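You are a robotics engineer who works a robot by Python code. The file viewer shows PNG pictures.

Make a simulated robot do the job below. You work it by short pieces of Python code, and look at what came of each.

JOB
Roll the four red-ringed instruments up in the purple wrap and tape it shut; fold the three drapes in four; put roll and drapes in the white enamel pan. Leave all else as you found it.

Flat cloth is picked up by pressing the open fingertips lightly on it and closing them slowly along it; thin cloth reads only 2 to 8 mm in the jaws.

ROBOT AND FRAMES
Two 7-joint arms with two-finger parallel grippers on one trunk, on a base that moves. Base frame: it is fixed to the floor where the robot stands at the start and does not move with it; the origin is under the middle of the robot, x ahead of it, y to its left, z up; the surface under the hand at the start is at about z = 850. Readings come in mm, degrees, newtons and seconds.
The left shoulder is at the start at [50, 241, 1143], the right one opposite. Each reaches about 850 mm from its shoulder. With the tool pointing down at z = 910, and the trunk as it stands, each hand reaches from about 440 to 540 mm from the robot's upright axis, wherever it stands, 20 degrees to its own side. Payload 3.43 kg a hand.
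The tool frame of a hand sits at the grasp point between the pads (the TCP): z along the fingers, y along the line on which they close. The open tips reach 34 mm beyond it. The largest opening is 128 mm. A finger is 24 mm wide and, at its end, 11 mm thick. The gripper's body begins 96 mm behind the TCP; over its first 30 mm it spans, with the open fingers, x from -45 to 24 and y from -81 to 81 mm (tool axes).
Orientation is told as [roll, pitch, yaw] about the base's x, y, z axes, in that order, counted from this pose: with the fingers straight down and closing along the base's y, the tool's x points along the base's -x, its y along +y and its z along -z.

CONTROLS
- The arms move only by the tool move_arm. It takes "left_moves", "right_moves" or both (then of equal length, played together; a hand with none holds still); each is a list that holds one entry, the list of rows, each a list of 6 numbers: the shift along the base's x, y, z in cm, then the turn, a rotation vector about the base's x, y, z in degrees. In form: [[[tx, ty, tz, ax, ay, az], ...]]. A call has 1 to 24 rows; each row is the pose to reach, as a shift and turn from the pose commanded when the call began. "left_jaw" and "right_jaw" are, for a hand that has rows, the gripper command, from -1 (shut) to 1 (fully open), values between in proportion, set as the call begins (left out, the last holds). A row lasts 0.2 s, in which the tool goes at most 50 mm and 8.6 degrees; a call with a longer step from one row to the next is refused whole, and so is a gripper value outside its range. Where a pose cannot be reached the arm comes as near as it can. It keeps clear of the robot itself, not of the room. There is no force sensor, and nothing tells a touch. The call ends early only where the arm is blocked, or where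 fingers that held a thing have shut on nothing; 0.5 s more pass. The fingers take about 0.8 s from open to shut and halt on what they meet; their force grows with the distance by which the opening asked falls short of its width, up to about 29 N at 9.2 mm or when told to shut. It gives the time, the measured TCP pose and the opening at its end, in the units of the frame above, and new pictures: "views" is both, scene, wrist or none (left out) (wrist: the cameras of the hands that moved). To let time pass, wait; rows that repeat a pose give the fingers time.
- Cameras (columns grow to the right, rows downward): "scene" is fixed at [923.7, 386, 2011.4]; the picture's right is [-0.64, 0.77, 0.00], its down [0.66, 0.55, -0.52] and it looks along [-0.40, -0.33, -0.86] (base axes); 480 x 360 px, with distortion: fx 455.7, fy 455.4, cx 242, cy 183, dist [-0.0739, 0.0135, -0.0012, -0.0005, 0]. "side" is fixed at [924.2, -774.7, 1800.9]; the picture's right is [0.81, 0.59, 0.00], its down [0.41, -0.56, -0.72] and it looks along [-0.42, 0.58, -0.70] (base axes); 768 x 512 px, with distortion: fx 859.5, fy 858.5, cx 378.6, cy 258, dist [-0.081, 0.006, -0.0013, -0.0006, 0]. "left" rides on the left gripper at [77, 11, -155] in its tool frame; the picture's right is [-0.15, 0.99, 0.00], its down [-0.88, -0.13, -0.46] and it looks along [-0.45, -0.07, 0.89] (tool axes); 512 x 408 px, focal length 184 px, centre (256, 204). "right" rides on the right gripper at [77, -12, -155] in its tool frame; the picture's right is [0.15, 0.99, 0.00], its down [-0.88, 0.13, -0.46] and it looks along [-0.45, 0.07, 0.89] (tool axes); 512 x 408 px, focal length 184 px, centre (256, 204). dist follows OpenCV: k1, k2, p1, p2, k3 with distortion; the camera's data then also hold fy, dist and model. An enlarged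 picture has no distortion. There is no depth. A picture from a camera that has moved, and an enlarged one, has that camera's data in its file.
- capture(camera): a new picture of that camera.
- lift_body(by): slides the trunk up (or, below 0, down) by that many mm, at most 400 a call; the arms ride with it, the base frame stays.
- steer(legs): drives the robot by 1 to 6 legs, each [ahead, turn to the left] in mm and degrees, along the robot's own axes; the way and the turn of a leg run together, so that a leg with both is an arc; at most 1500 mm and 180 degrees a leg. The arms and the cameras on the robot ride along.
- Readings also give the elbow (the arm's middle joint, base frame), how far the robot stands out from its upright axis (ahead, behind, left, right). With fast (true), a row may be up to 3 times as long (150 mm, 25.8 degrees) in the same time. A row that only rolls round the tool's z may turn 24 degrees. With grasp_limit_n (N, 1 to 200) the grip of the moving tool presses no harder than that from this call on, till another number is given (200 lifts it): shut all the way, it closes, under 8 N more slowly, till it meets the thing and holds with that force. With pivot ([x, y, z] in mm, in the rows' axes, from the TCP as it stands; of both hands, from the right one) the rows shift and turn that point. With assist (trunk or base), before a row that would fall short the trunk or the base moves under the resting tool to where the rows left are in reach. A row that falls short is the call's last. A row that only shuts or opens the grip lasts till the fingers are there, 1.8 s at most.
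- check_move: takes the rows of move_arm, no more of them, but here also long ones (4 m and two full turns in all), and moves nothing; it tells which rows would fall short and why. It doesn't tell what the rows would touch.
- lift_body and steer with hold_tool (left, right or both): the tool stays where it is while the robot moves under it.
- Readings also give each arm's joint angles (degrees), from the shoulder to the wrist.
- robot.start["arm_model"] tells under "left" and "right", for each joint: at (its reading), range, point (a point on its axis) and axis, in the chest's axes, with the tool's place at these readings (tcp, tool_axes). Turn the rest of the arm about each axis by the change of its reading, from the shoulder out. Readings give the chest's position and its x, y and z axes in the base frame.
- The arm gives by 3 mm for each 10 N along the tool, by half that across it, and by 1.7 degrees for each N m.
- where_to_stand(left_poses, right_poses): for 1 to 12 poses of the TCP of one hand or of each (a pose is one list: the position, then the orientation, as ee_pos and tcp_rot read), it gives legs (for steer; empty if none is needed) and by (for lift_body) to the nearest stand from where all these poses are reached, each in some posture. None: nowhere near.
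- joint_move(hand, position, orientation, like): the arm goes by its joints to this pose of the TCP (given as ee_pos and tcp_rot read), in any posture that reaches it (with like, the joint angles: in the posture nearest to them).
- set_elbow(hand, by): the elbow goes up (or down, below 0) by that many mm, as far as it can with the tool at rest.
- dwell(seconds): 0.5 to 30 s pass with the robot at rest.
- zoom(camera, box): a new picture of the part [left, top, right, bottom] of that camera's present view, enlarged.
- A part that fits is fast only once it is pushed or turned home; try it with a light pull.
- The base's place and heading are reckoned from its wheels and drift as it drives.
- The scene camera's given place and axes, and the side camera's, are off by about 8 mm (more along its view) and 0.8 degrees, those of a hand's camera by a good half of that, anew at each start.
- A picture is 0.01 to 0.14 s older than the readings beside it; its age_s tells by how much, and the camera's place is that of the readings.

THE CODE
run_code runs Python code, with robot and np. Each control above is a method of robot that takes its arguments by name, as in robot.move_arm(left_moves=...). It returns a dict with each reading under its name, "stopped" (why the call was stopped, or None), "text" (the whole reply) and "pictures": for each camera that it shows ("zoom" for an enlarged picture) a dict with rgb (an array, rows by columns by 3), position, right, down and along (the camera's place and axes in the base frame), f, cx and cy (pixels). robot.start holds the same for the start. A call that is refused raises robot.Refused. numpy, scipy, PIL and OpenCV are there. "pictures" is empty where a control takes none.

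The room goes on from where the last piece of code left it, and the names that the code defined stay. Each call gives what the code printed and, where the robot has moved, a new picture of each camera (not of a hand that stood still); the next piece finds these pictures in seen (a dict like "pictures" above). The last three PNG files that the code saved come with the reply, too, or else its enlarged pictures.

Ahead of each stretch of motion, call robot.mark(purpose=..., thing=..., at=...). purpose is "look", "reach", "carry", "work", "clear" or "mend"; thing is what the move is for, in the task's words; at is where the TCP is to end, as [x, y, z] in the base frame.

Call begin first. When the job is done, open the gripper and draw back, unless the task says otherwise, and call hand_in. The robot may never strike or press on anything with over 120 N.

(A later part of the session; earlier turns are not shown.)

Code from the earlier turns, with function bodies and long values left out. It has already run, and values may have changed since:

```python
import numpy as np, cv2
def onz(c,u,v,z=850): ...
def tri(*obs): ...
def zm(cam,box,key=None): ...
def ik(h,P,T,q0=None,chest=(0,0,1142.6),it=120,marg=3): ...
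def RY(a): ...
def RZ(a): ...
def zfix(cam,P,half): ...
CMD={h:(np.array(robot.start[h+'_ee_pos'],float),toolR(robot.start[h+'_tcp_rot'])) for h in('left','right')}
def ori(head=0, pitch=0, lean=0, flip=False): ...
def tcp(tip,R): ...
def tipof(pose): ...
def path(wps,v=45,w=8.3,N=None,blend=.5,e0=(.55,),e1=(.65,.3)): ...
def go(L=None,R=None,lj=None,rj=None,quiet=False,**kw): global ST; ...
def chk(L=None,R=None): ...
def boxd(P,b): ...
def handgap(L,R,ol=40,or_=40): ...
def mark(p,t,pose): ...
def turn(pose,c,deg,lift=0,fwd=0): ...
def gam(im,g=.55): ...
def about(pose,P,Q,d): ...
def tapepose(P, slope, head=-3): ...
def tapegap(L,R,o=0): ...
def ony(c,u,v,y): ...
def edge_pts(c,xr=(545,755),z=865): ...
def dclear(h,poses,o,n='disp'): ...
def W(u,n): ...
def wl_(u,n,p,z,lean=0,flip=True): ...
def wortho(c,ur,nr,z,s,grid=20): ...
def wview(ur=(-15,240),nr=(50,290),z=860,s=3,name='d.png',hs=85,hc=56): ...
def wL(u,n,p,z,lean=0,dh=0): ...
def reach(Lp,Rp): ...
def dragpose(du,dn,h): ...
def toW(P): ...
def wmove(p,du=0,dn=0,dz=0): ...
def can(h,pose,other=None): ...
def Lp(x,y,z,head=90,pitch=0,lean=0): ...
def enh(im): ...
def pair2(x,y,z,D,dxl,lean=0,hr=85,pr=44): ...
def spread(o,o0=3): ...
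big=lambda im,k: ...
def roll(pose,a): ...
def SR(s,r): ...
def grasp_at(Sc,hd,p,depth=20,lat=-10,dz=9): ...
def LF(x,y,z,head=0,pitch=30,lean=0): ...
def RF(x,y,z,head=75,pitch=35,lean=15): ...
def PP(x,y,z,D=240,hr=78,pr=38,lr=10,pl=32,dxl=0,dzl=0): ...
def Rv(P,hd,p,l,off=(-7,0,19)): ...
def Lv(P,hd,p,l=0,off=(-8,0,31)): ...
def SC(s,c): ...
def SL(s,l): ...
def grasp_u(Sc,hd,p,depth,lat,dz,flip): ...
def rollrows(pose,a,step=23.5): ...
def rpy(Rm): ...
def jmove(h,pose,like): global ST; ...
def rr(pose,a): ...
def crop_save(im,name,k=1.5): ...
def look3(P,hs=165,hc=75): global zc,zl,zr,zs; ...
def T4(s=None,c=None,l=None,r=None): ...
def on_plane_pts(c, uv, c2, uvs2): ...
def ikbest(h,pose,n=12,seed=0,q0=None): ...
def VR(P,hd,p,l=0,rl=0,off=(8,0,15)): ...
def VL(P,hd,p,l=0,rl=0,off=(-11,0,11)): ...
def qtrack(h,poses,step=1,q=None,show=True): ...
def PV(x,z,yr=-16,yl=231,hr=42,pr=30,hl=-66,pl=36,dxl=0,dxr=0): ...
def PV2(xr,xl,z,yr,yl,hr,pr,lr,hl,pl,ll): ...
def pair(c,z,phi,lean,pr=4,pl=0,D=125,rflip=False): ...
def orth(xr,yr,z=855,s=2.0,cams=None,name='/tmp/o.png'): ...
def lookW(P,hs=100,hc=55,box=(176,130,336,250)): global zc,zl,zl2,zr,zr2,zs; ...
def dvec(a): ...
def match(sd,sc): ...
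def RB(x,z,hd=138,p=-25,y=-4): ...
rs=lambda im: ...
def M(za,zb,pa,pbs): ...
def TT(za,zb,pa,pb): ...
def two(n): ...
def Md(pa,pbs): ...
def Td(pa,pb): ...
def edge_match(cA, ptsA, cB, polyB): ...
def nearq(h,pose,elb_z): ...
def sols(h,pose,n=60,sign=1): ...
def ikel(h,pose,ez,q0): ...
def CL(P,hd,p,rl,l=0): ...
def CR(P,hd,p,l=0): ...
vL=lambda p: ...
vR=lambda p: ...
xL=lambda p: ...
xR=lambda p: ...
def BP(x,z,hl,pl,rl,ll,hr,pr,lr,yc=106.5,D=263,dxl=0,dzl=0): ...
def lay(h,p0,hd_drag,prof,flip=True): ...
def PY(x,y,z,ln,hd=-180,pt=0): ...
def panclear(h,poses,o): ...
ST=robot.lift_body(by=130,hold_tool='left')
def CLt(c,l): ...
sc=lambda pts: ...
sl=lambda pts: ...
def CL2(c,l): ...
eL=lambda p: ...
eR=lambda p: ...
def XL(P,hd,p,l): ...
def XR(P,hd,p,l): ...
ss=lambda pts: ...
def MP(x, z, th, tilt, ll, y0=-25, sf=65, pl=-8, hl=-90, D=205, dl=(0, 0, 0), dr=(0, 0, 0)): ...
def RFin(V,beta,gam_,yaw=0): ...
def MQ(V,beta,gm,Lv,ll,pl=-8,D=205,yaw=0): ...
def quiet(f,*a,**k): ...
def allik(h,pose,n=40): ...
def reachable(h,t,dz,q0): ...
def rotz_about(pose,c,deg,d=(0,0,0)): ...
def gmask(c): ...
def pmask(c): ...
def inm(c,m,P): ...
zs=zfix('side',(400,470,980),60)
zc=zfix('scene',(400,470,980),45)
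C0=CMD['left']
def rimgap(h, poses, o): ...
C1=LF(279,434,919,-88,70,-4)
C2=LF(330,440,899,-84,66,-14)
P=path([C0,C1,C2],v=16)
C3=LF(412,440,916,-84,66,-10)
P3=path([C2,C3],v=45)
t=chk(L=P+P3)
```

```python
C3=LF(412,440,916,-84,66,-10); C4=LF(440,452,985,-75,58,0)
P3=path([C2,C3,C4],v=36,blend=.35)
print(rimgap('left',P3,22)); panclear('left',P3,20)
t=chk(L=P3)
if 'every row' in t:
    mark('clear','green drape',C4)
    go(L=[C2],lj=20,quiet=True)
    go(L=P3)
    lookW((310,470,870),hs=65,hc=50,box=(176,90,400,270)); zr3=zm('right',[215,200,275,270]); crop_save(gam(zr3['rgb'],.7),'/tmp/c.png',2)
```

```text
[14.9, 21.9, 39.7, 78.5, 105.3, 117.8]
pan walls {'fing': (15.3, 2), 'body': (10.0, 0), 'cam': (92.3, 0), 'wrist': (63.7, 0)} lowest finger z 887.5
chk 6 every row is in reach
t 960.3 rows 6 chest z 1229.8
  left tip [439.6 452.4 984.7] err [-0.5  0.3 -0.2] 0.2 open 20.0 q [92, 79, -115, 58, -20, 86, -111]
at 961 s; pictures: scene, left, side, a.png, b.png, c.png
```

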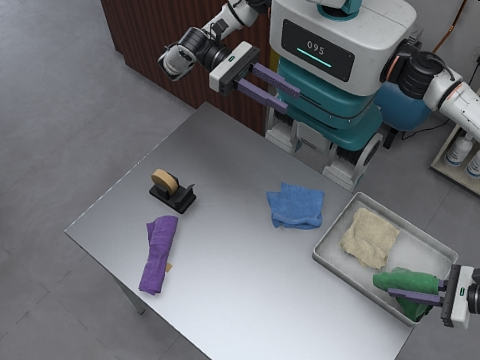

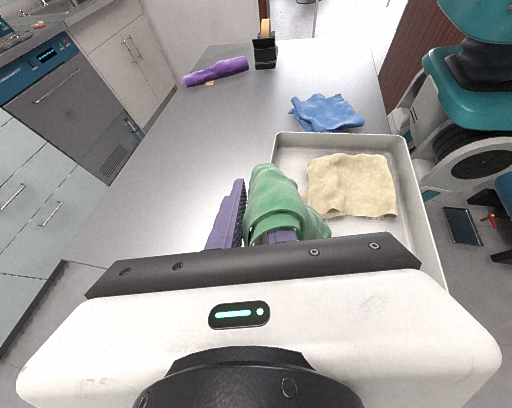

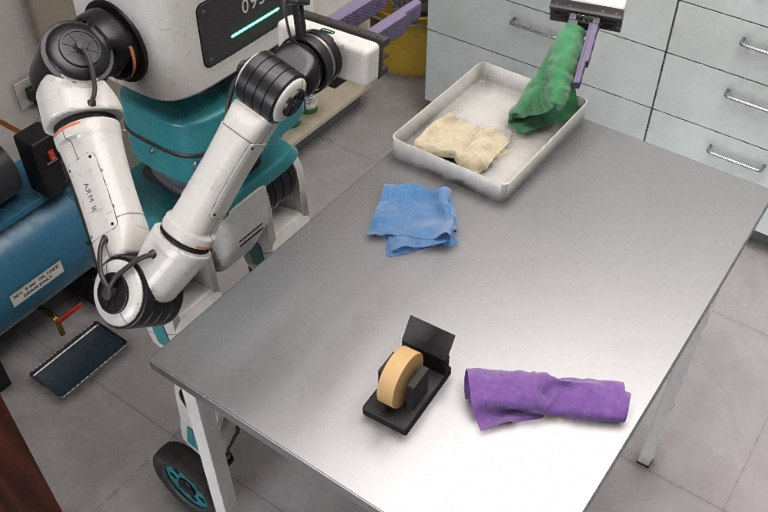

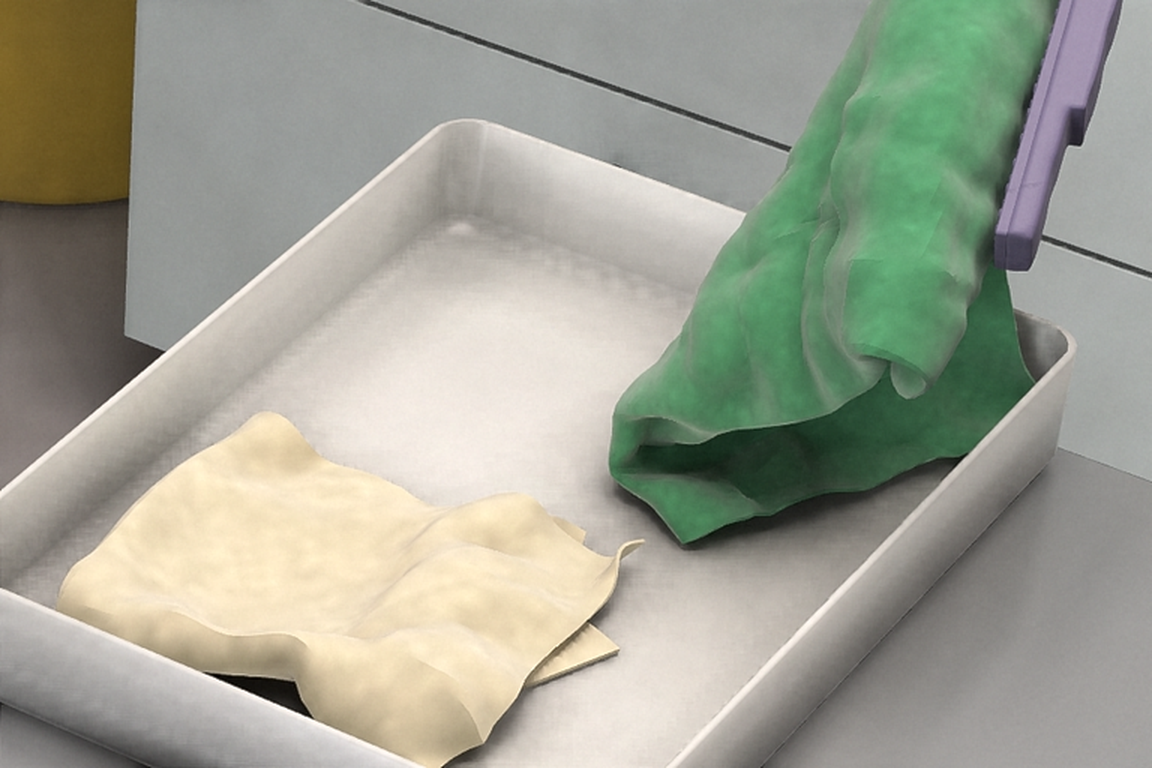

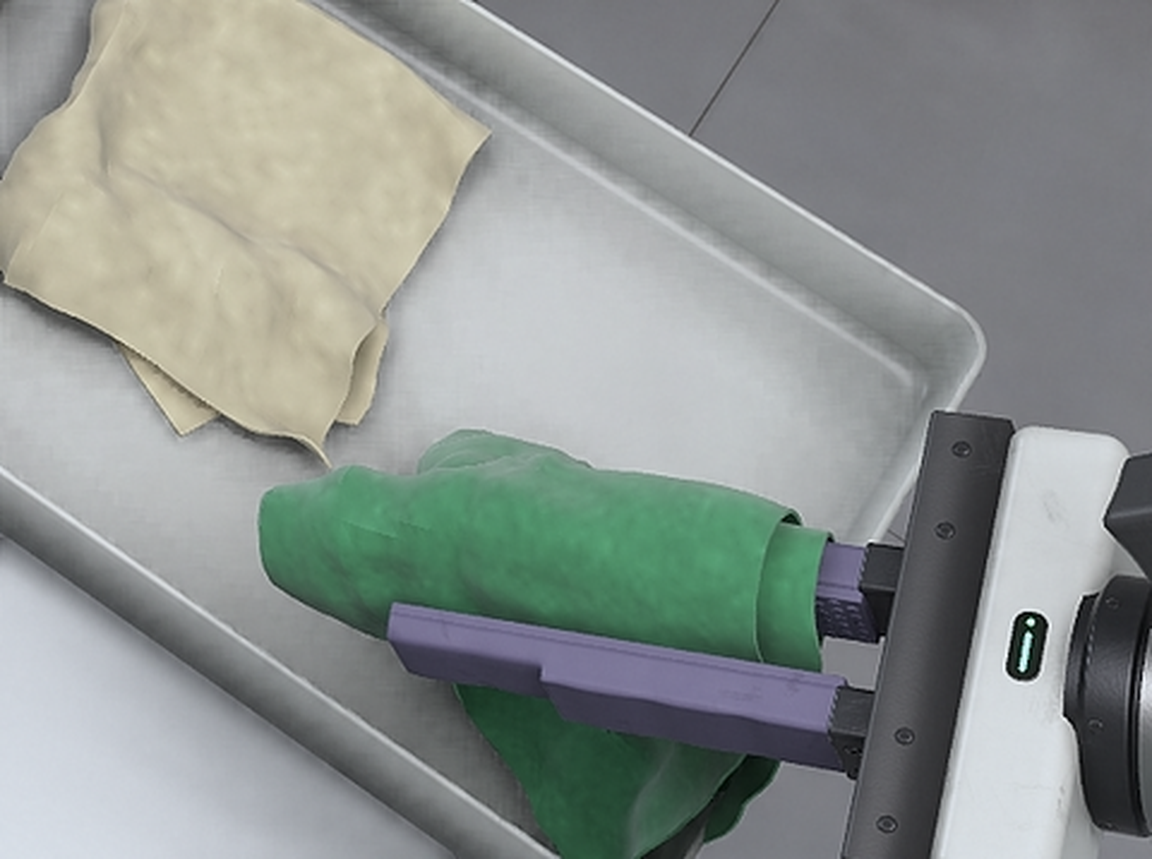

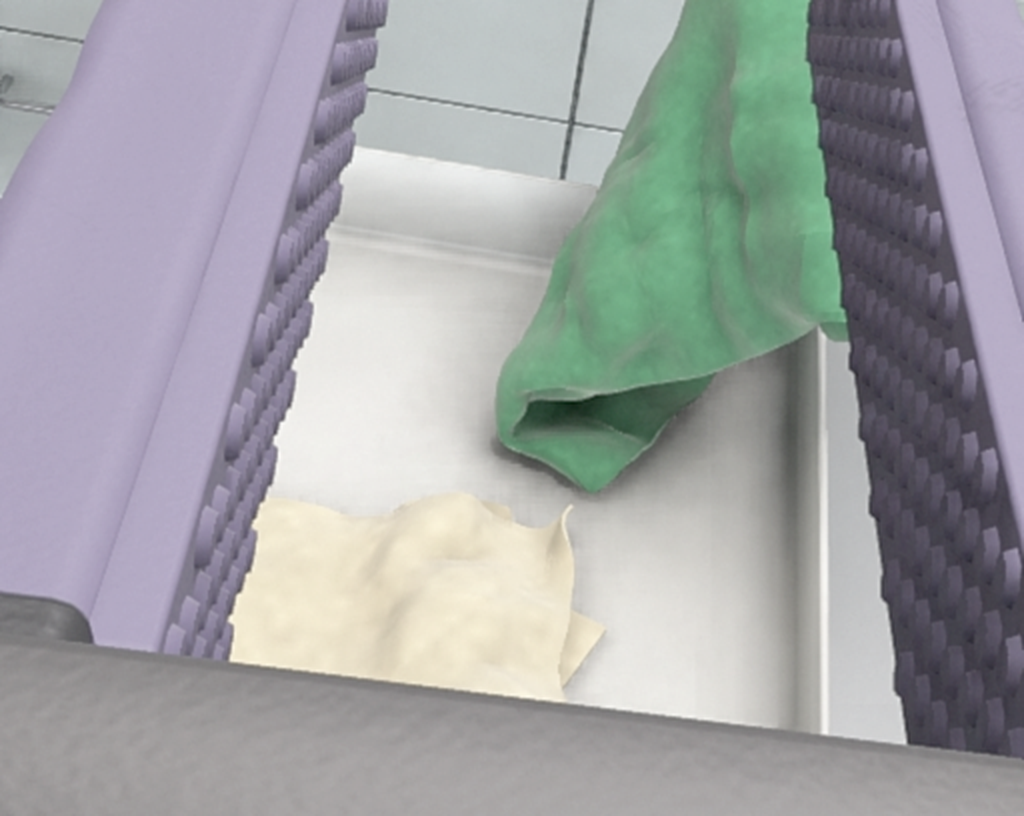

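```python
mark('mend','green drape',CMD['left'])
go(L=[CMD['left']],lj=0,grasp_limit_n=15)
lookW((410,490,950),hs=75,hc=50,box=(206,140,336,260))
```

```text
t 962.9 rows 1 chest z 1229.8
  left tip [439.8 452.3 984.4] err [-0.3  0.3 -0.6] 0.2 open 3.0 q [92, 79, -115, 58, -19, 86, -111]
at 963 s; pictures: scene, left, side, a.png, b.png, c.png
```

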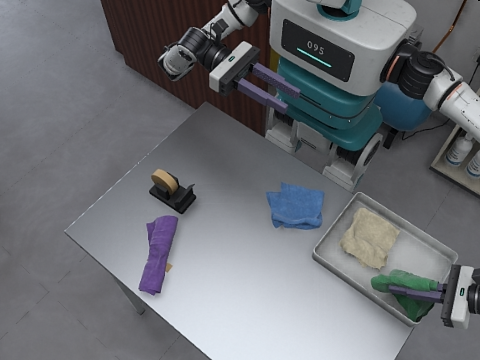

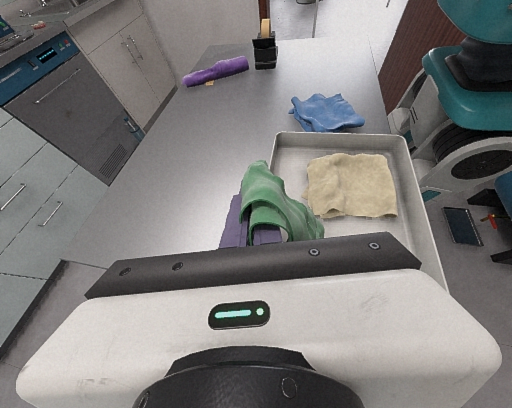

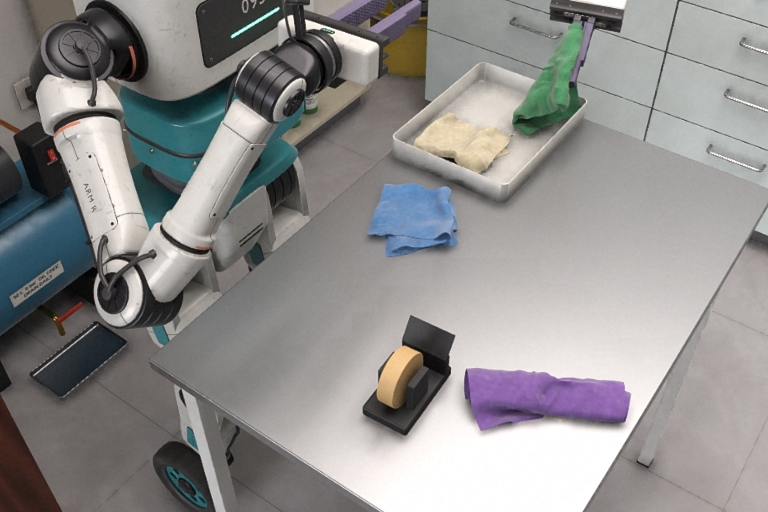

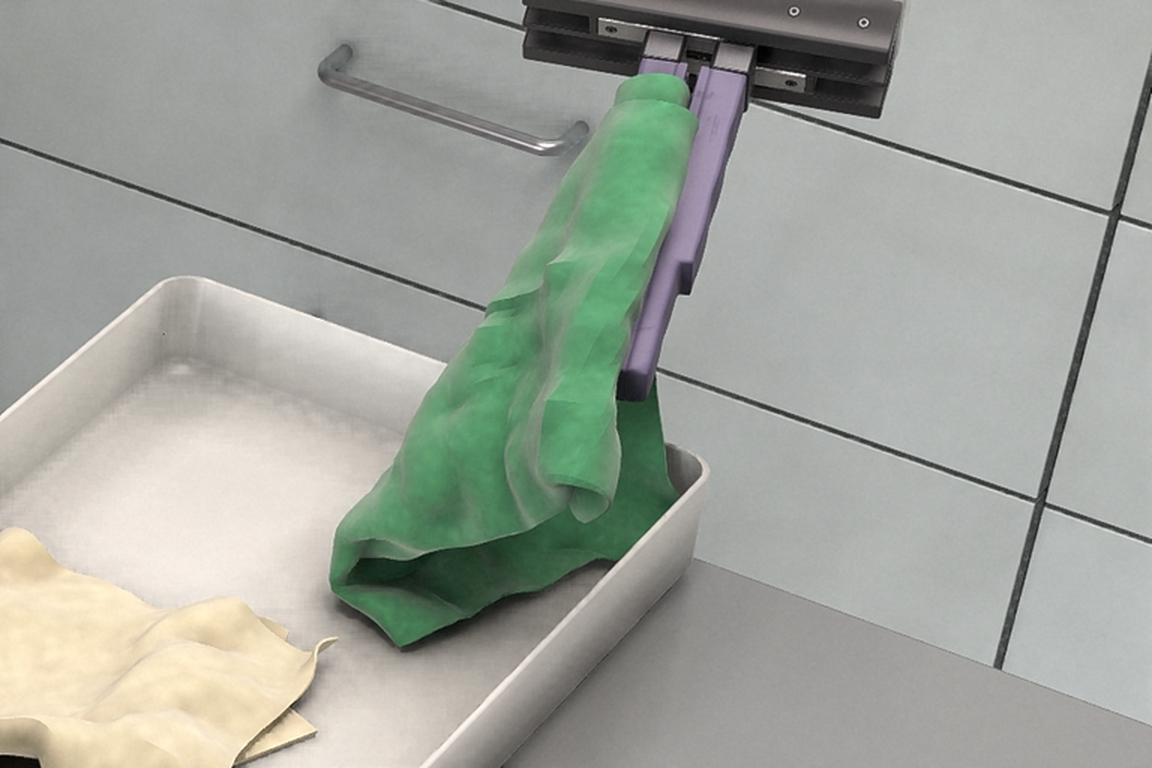

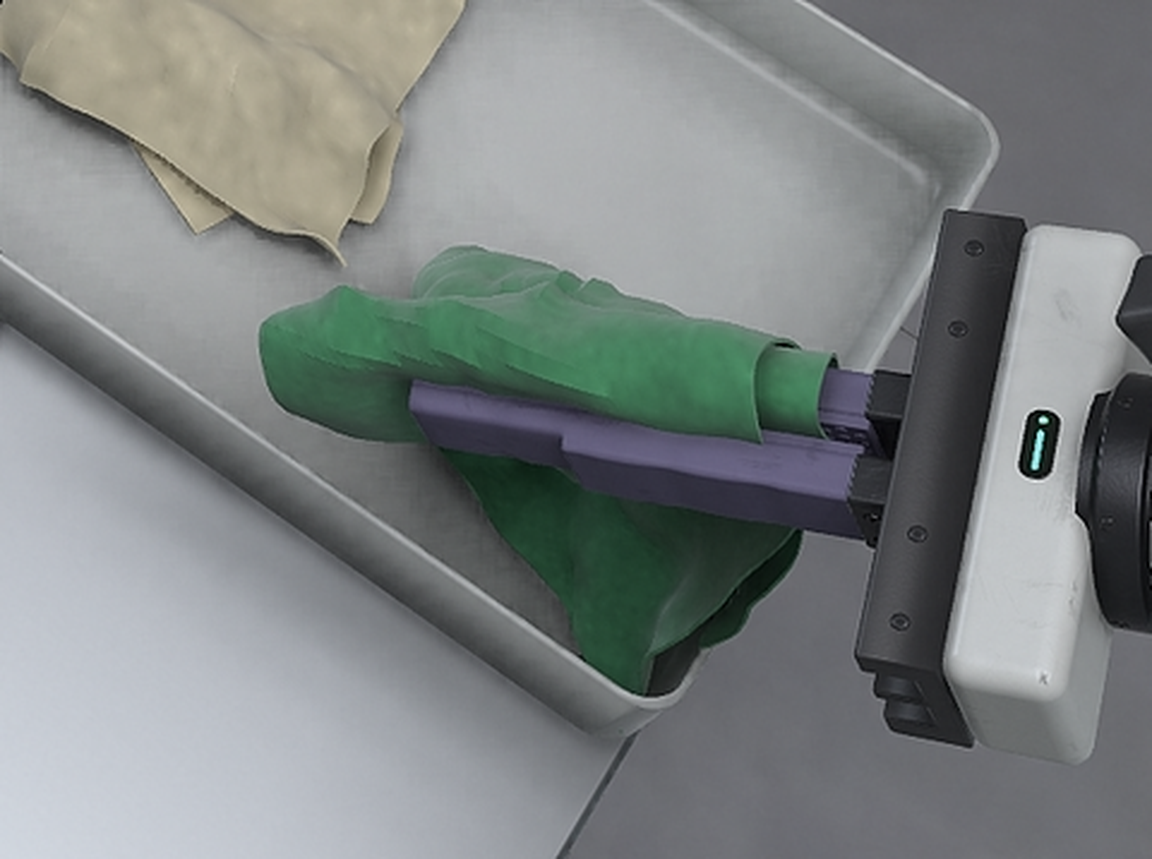

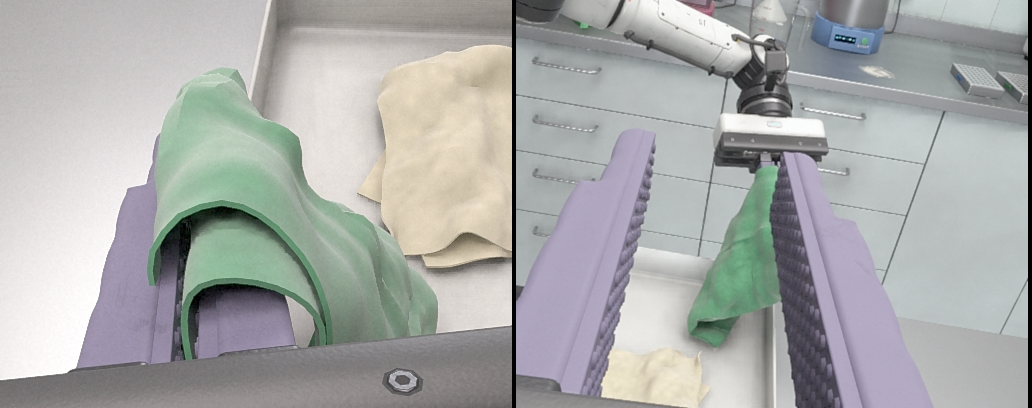

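```python
zl3=zm('left',[226,200,286,250]); crop_save(gam(zl3['rgb'],.7),'/tmp/c.png',2)
zc2=zfix('scene',(425,515,1020),24); crop_save(gam(zc2['rgb'],.6),'/tmp/b.png',2.4)
def LU(x,y,z,head,pitch,lean=0): return tcp((x,y,z),ori(head,pitch,lean,False))
# (u): heading 0, camera below
for x,y,z,hd,p in [(385,540,1100,0,84),(370,470,1050,0,84),(345,400,975,0,80),(340,490,920,0,78)]:
    s=allik('left',LU(x,y,z,hd,p),25); print('u',x,y,z,[ (round(m),np.round(q).astype(int).tolist()) for m,q,e in s[:2]])
for x,y,z,hd,p in [(430,440,1180,-75,0),(430,398,1110,-85,81),(270,430,975,-88,78),(335,440,902,-84,76)]:
    s=allik('left',LU(x,y,z,hd,p),25); print('cc',x,y,z,[ (round(m),np.round(q).astype(int).tolist()) for m,q,e in s[:2]])
```

```text
u 385 540 1100 [(20, [-5, 13, 75, 124, 80, -78, -42]), (20, [-8, 14, 73, 124, 82, -75, -41])]
u 370 470 1050 [(11, [6, -9, 82, 133, 75, -91, -55]), (11, [51, 123, -110, 133, 90, 49, -16])]
u 345 400 975 [(7, [-41, -11, 49, 137, 89, -46, -65]), (7, [-36, -15, 53, 137, 87, -52, -65])]
u 340 490 920 [(28, [-36, 104, -56, 116, 100, 82, -15]), (28, [-24, 103, -65, 116, 98, 79, -15])]
cc 430 440 1180 [(16, [-23, 125, 34, 83, 121, -99, -62]), (9, [-33, 119, 52, 83, 113, -106, -58])]
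cc 430 398 1110 [(11, [88, 76, -105, 56, -4, 104, 73]), (11, [81, 77, -95, 56, -7, 104, 75])]
cc 270 430 975 [(10, [60, 89, -104, 65, -7, 105, 44]), (10, [62, 89, -106, 65, -7, 105, 44])]
cc 335 440 902 [(8, [55, 70, -110, 39, 3, 107, 39]), (8, [57, 70, -114, 39, 5, 107, 38])]
at 963 s; pictures: c.png, b.png
```

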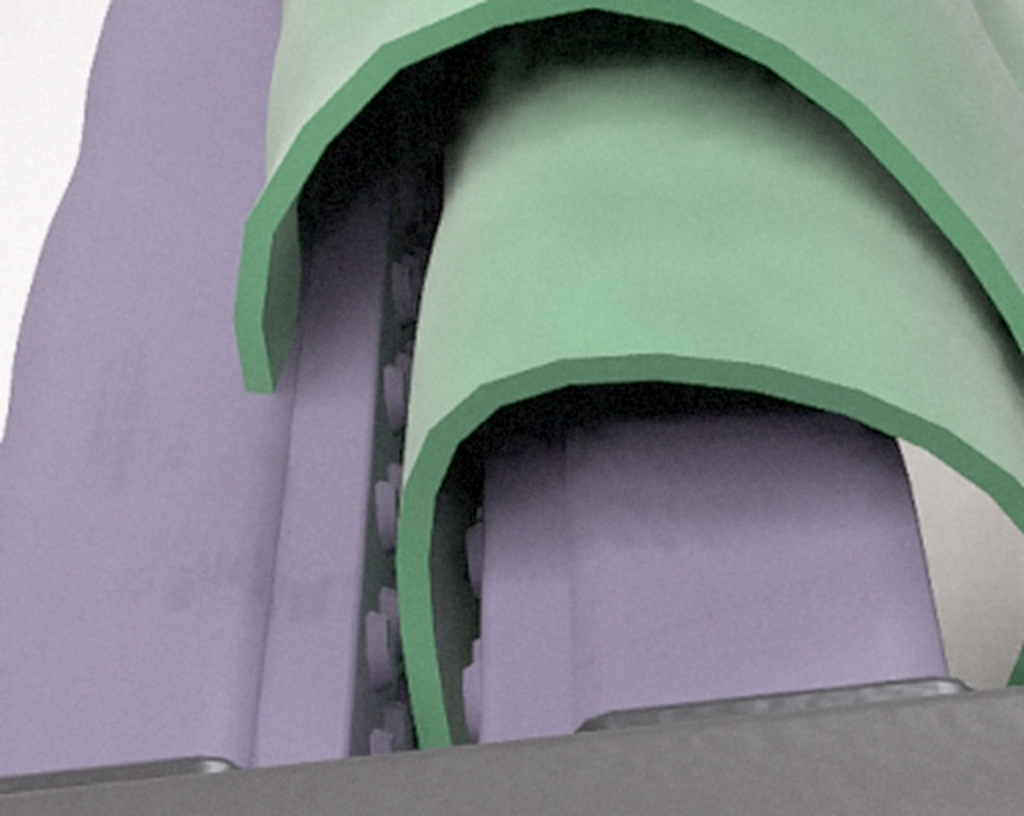

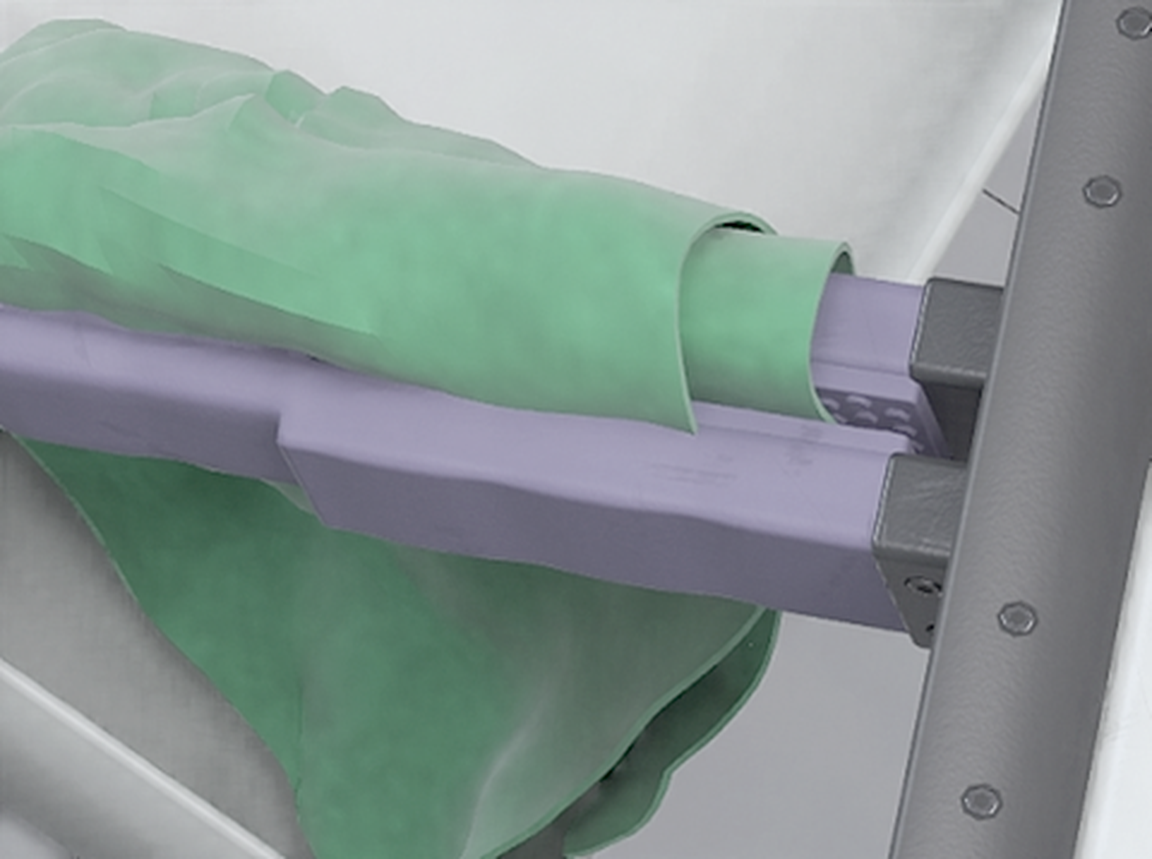

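```python
def LO(x,y,z,head,pitch,psi,lean=0): return tcp((x,y,z),ori(head,pitch,lean,True)@RZ(psi))
# which sign of psi raises q7
q0=np.array(ST['left_joint angles'])
for psi in (20,-20):
    t=LO(440,452,985,-75,58,psi); print(psi,np.round(ik('left',t[0],t[1],q0)[0]))
def turnpath(c,z,sg,pm=4):
    x,y=c
    return [CMD['left'],LO(425,452,1075,-78,42,0),LO((425+x)/2,(452+y)/2,z-15,-80,20,sg*15),LO(x,y,z,-82,pm,sg*60),LO(x,y,z,-82,pm,sg*120),LO(x+5,y-5,z-5,-84,22,sg*165),LO(410,(y+410)/2,1150,-85,50,sg*180),LO(424,405,1150,-85,81,sg*180)]
for c,z in [((380,470),1170),((400,440),1170)]:
    P=path(turnpath(c,z,1)); print(len(P)); qtrack('left',P,3); chk(L=P)
```

```text
20 [  91.   79. -113.   58.  -20.   87. -130.]
-20 [  93.   79. -117.   58.  -19.   87.  -91.]
34
   [99, 82, -114, 63, -28, 87, -104] 0.0 0.0 [114.0, 545.0, 1230.0]
   [120, 82, -104, 76, -57, 101, -84] 0.0 0.0 [105.0, 546.0, 1255.0]
   [129, 77, -103, 81, -67, 112, -93] 0.1 0.1 [120.0, 540.0, 1280.0]
   [146, 74, -122, 85, -68, 112, -114] 0.0 0.0 [114.0, 535.0, 1306.0]
   [152, 74, -127, 89, -70, 112, -136] 0.0 0.0 [109.0, 534.0, 1314.0]
   [153, 74, -128, 90, -70, 112, -160] 0.1 0.0 [108.0, 534.0, 1315.0]
   [145, 78, -115, 98, -74, 112, -169] 22.4 9.5 [104.0, 541.0, 1292.0]
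   [115, 82, -78, 107, -75, 112, -169] 59.8 24.8 [106.0, 545.0, 1259.0]
   [65, 80, -22, 113, -74, 112, -169] 98.0 39.4 [114.0, 545.0, 1220.0]
   [34, 66, 20, 113, -71, 112, -169] 122.4 48.6 [132.0, 527.0, 1140.0]
   [28, 46, 40, 107, -67, 112, -169] 124.7 49.6 [160.0, 473.0, 1054.0]
   [28, 33, 49, 103, -65, 112, -169] 117.6 47.1 [180.0, 424.0, 1014.0]
   [28, 33, 49, 103, -65, 112, -169] 117.6 47.1 [180.0, 424.0, 1014.0]
chk 34 left hand would fall short: row 14, 15, 16, 17, 18, 19, 20 (row 14: joint 6, 7 at its end (1 is at the shoulder); short by 4.0 mm and 19.0 degrees; another posture of the arm reaches the last pose; with assist the robot looks for a place from which the rows are in reach)
34
   [99, 82, -114, 63, -28, 87, -104] 0.0 0.0 [114.0, 545.0, 1230.0]
   [120, 82, -105, 77, -56, 100, -83] 0.0 0.0 [108.0, 545.0, 1256.0]
   [126, 75, -101, 82, -66, 110, -90] 0.0 0.0 [130.0, 536.0, 1284.0]
   [134, 72, -109, 86, -69, 112, -110] 0.0 0.0 [135.0, 531.0, 1303.0]
   [139, 71, -113, 89, -70, 112, -131] 0.0 0.1 [134.0, 528.0, 1313.0]
   [139, 71, -113, 90, -71, 112, -155] 0.1 0.0 [134.0, 528.0, 1313.0]
   [131, 74, -101, 95, -73, 112, -169] 14.7 6.2 [131.0, 534.0, 1294.0]
   [105, 77, -69, 106, -75, 112, -169] 51.6 21.5 [131.0, 540.0, 1259.0]
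   [71, 76, -29, 112, -75, 112, -169] 89.7 36.4 [136.0, 539.0, 1218.0]
   [38, 65, 16, 113, -72, 112, -169] 117.0 46.4 [143.0, 524.0, 1140.0]
   [28, 46, 39, 108, -67, 112, -169] 123.0 48.7 [162.0, 472.0, 1054.0]
   [28, 33, 49, 103, -65, 112, -169] 117.6 47.1 [180.0, 424.0, 1014.0]
   [28, 33, 49, 103, -65, 112, -169] 117.6 47.1 [180.0, 424.0, 1014.0]
chk 34 left hand would fall short: row 14, 15, 16, 17, 18, 19, 20 (row 14: joint 6, 7 at its end (1 is at the shoulder); short by 3.0 mm and 14.0 degrees; another posture of the arm reaches the last pose; with assist the robot looks for a place from which the rows are in reach)
at 963 s; pictures: scene, side
```

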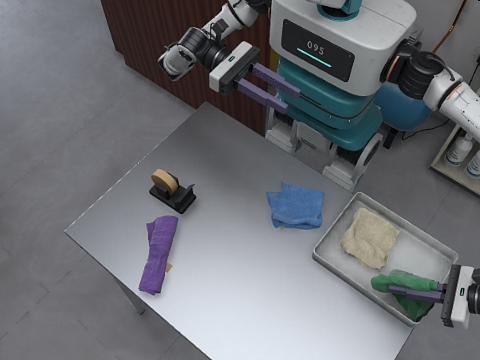

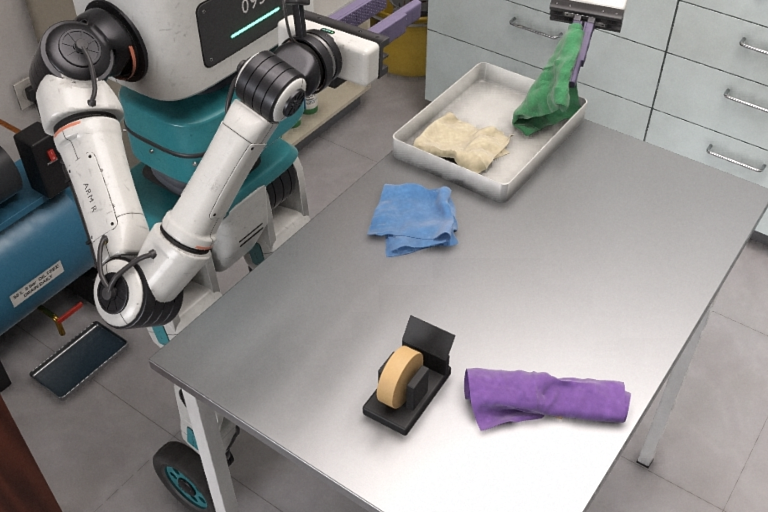

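```python
def turnpath(c,z,sg,pm=3):
    x,y=c
    return [CMD['left'],LO(425,450,1075,-78,42,0),LO((425+x)/2,(452+y)/2,z-15,-80,18,sg*12),LO(x,y,z,-82,pm,sg*55),LO(x,y,z,-82,pm,sg*125),LO(x+3,y-5,z-3,-84,20,sg*168),LO(415,(y+410)/2,1155,-85,50,sg*180),LO(424,405,1150,-85,81,sg*180)]
for c,z in [((400,440),1165)]:
    P=path(turnpath(c,z,-1)); print(len(P)); qtrack('left',P,3); chk(L=P); handgap(P,[CMD['right']],4,40)
```

```text
33
   [99, 82, -114, 63, -28, 87, -104] 0.0 0.0 [113.0, 545.0, 1231.0]
   [121, 82, -104, 80, -58, 100, -69] 0.0 0.0 [104.0, 546.0, 1255.0]
   [129, 76, -102, 86, -69, 109, -40] 0.0 0.0 [125.0, 538.0, 1284.0]
   [132, 74, -104, 90, -73, 112, -13] 0.0 0.0 [133.0, 533.0, 1296.0]
   [137, 71, -111, 91, -72, 112, 13] 0.1 0.0 [135.0, 529.0, 1310.0]
   [138, 71, -113, 91, -72, 112, 37] 0.1 0.0 [134.0, 529.0, 1312.0]
   [139, 71, -114, 89, -70, 111, 61] 0.1 0.1 [134.0, 528.0, 1313.0]
   [139, 73, -115, 85, -65, 110, 81] 0.0 0.0 [129.0, 531.0, 1307.0]
   [137, 76, -116, 79, -56, 107, 95] 0.0 0.0 [119.0, 538.0, 1290.0]
   [129, 79, -118, 68, -37, 104, 93] 0.0 0.0 [116.0, 542.0, 1270.0]
   [113, 78, -121, 59, -10, 104, 81] 0.0 0.0 [127.0, 541.0, 1251.0]
   [107, 77, -122, 57, -1, 105, 76] 0.0 0.0 [135.0, 540.0, 1244.0]
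chk 33 every row is in reach
handgap (np.float64(294.4), 15, 'body', 'fing')
at 963 s; pictures: scene, side
```

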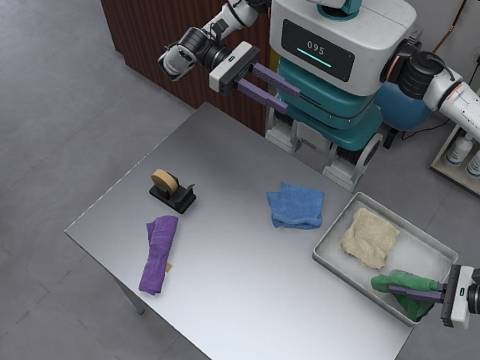

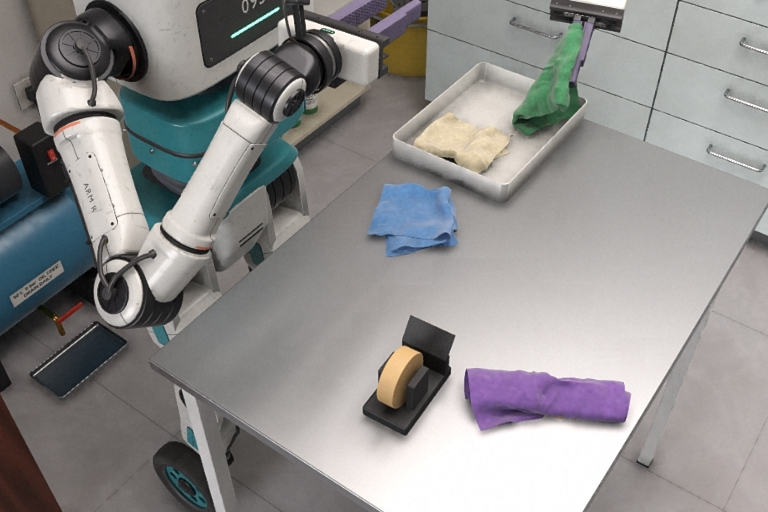

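```python
PT=P
mark('mend','green drape',PT[-1])
go(L=PT[:20])
lookW((400,440,1080),hs=130,hc=70,box=(176,110,336,260))
```

```text
t 967.4 rows 20 chest z 1230.0
  left tip [ 399.9  439.2 1164.3] err [0.1 0.3 0.2] 0.3 open 3.0 q [134, 72, -109, 88, -70, 113, 68]
at 970 s; pictures: scene, left, side, a.png, b.png, c.png
```

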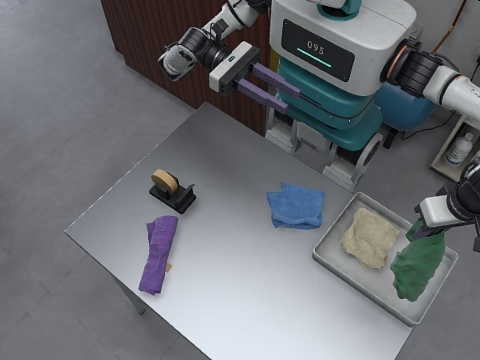

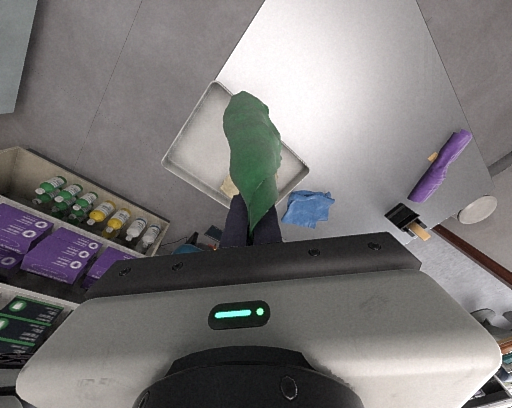

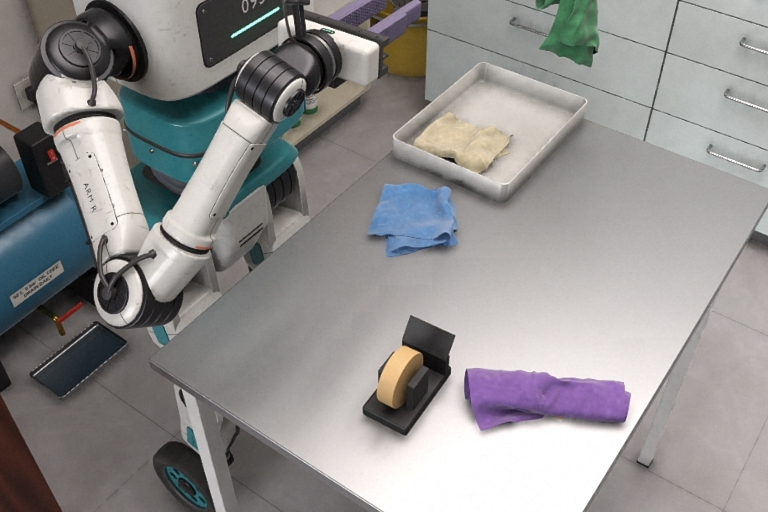

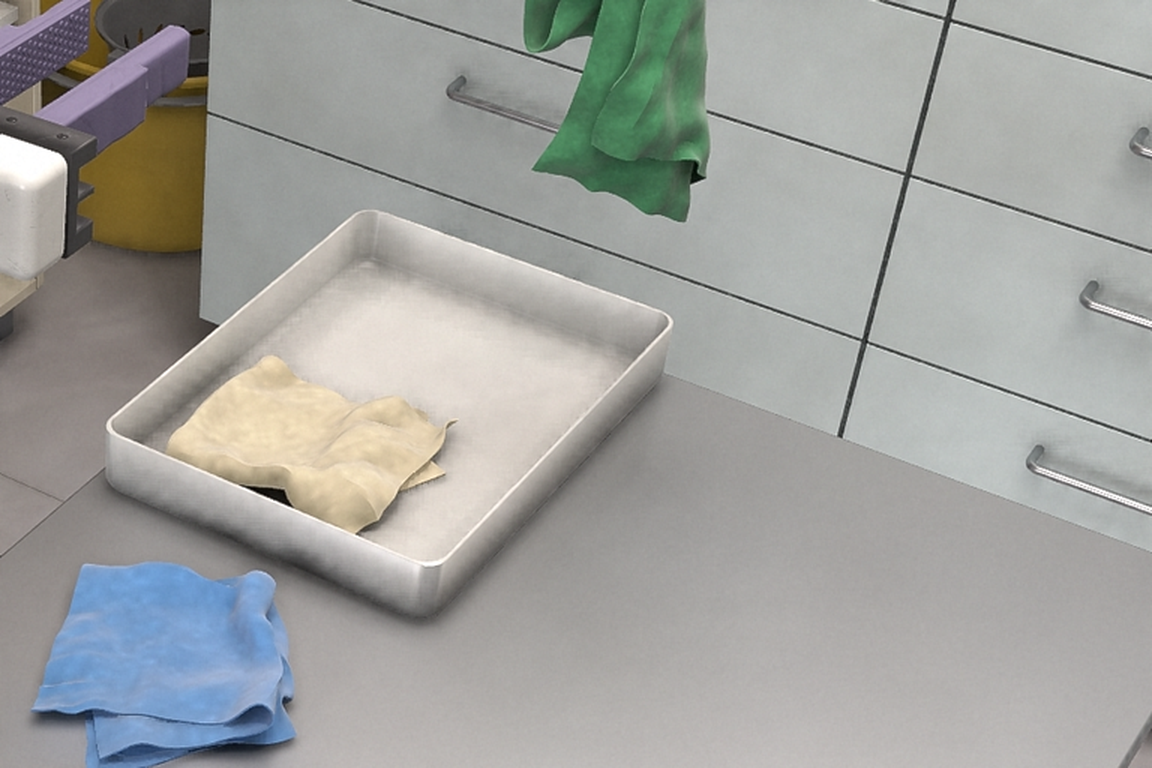

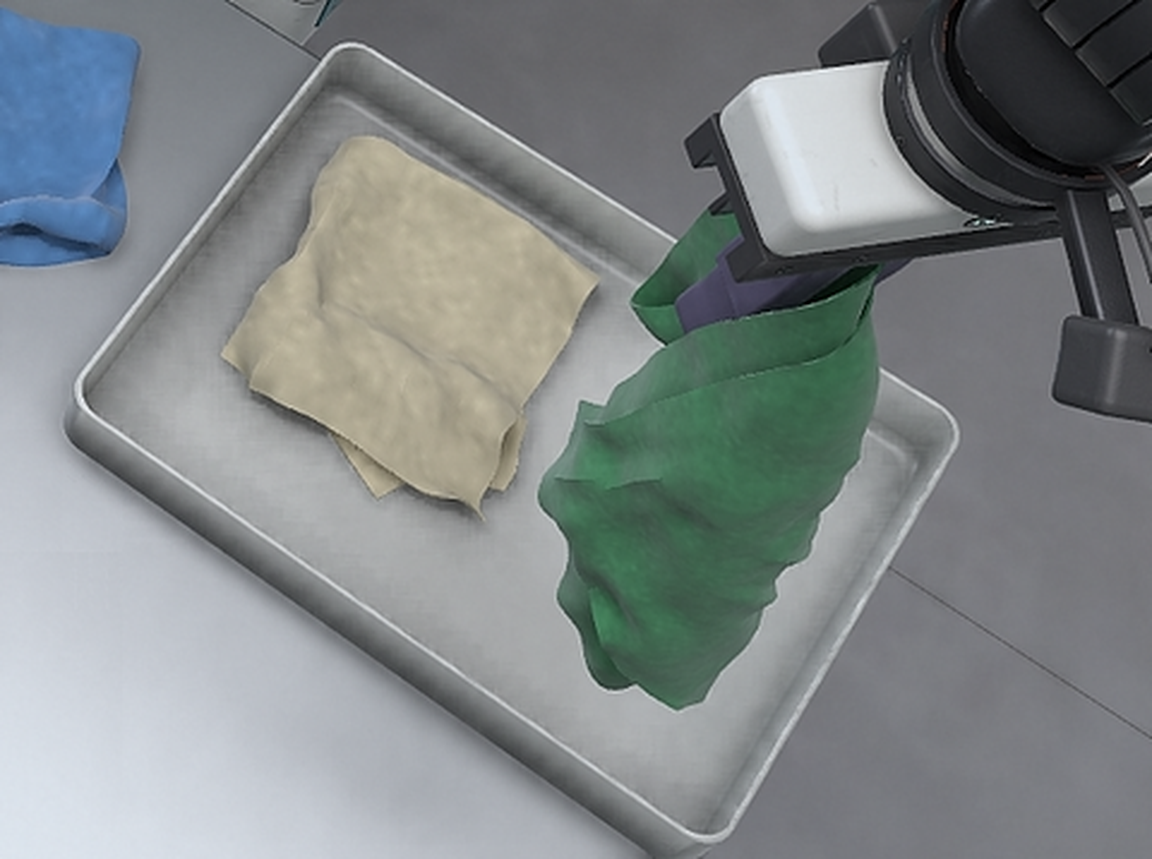

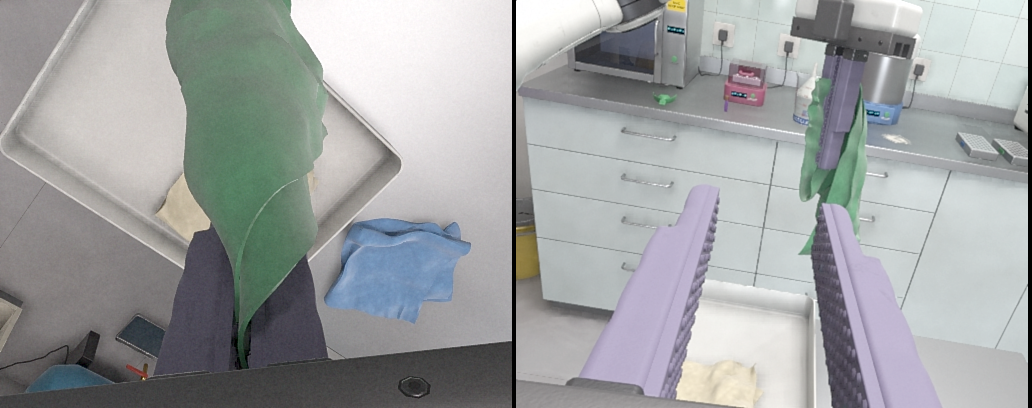

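```python
go(L=PT[20:])
robot.dwell(seconds=1.0) if False else None
lookW((420,450,1020),hs=100,hc=60,box=(176,20,336,250))
```

```text
t 972.7 rows 13 chest z 1229.4
  left tip [ 423.8  405.6 1149.5] err [-0.2  0.6 -0.5] 0.1 open 3.0 q [104, 77, -118, 57, -2, 105, 77]
at 975 s; pictures: scene, left, side, a.png, b.png, c.png
```

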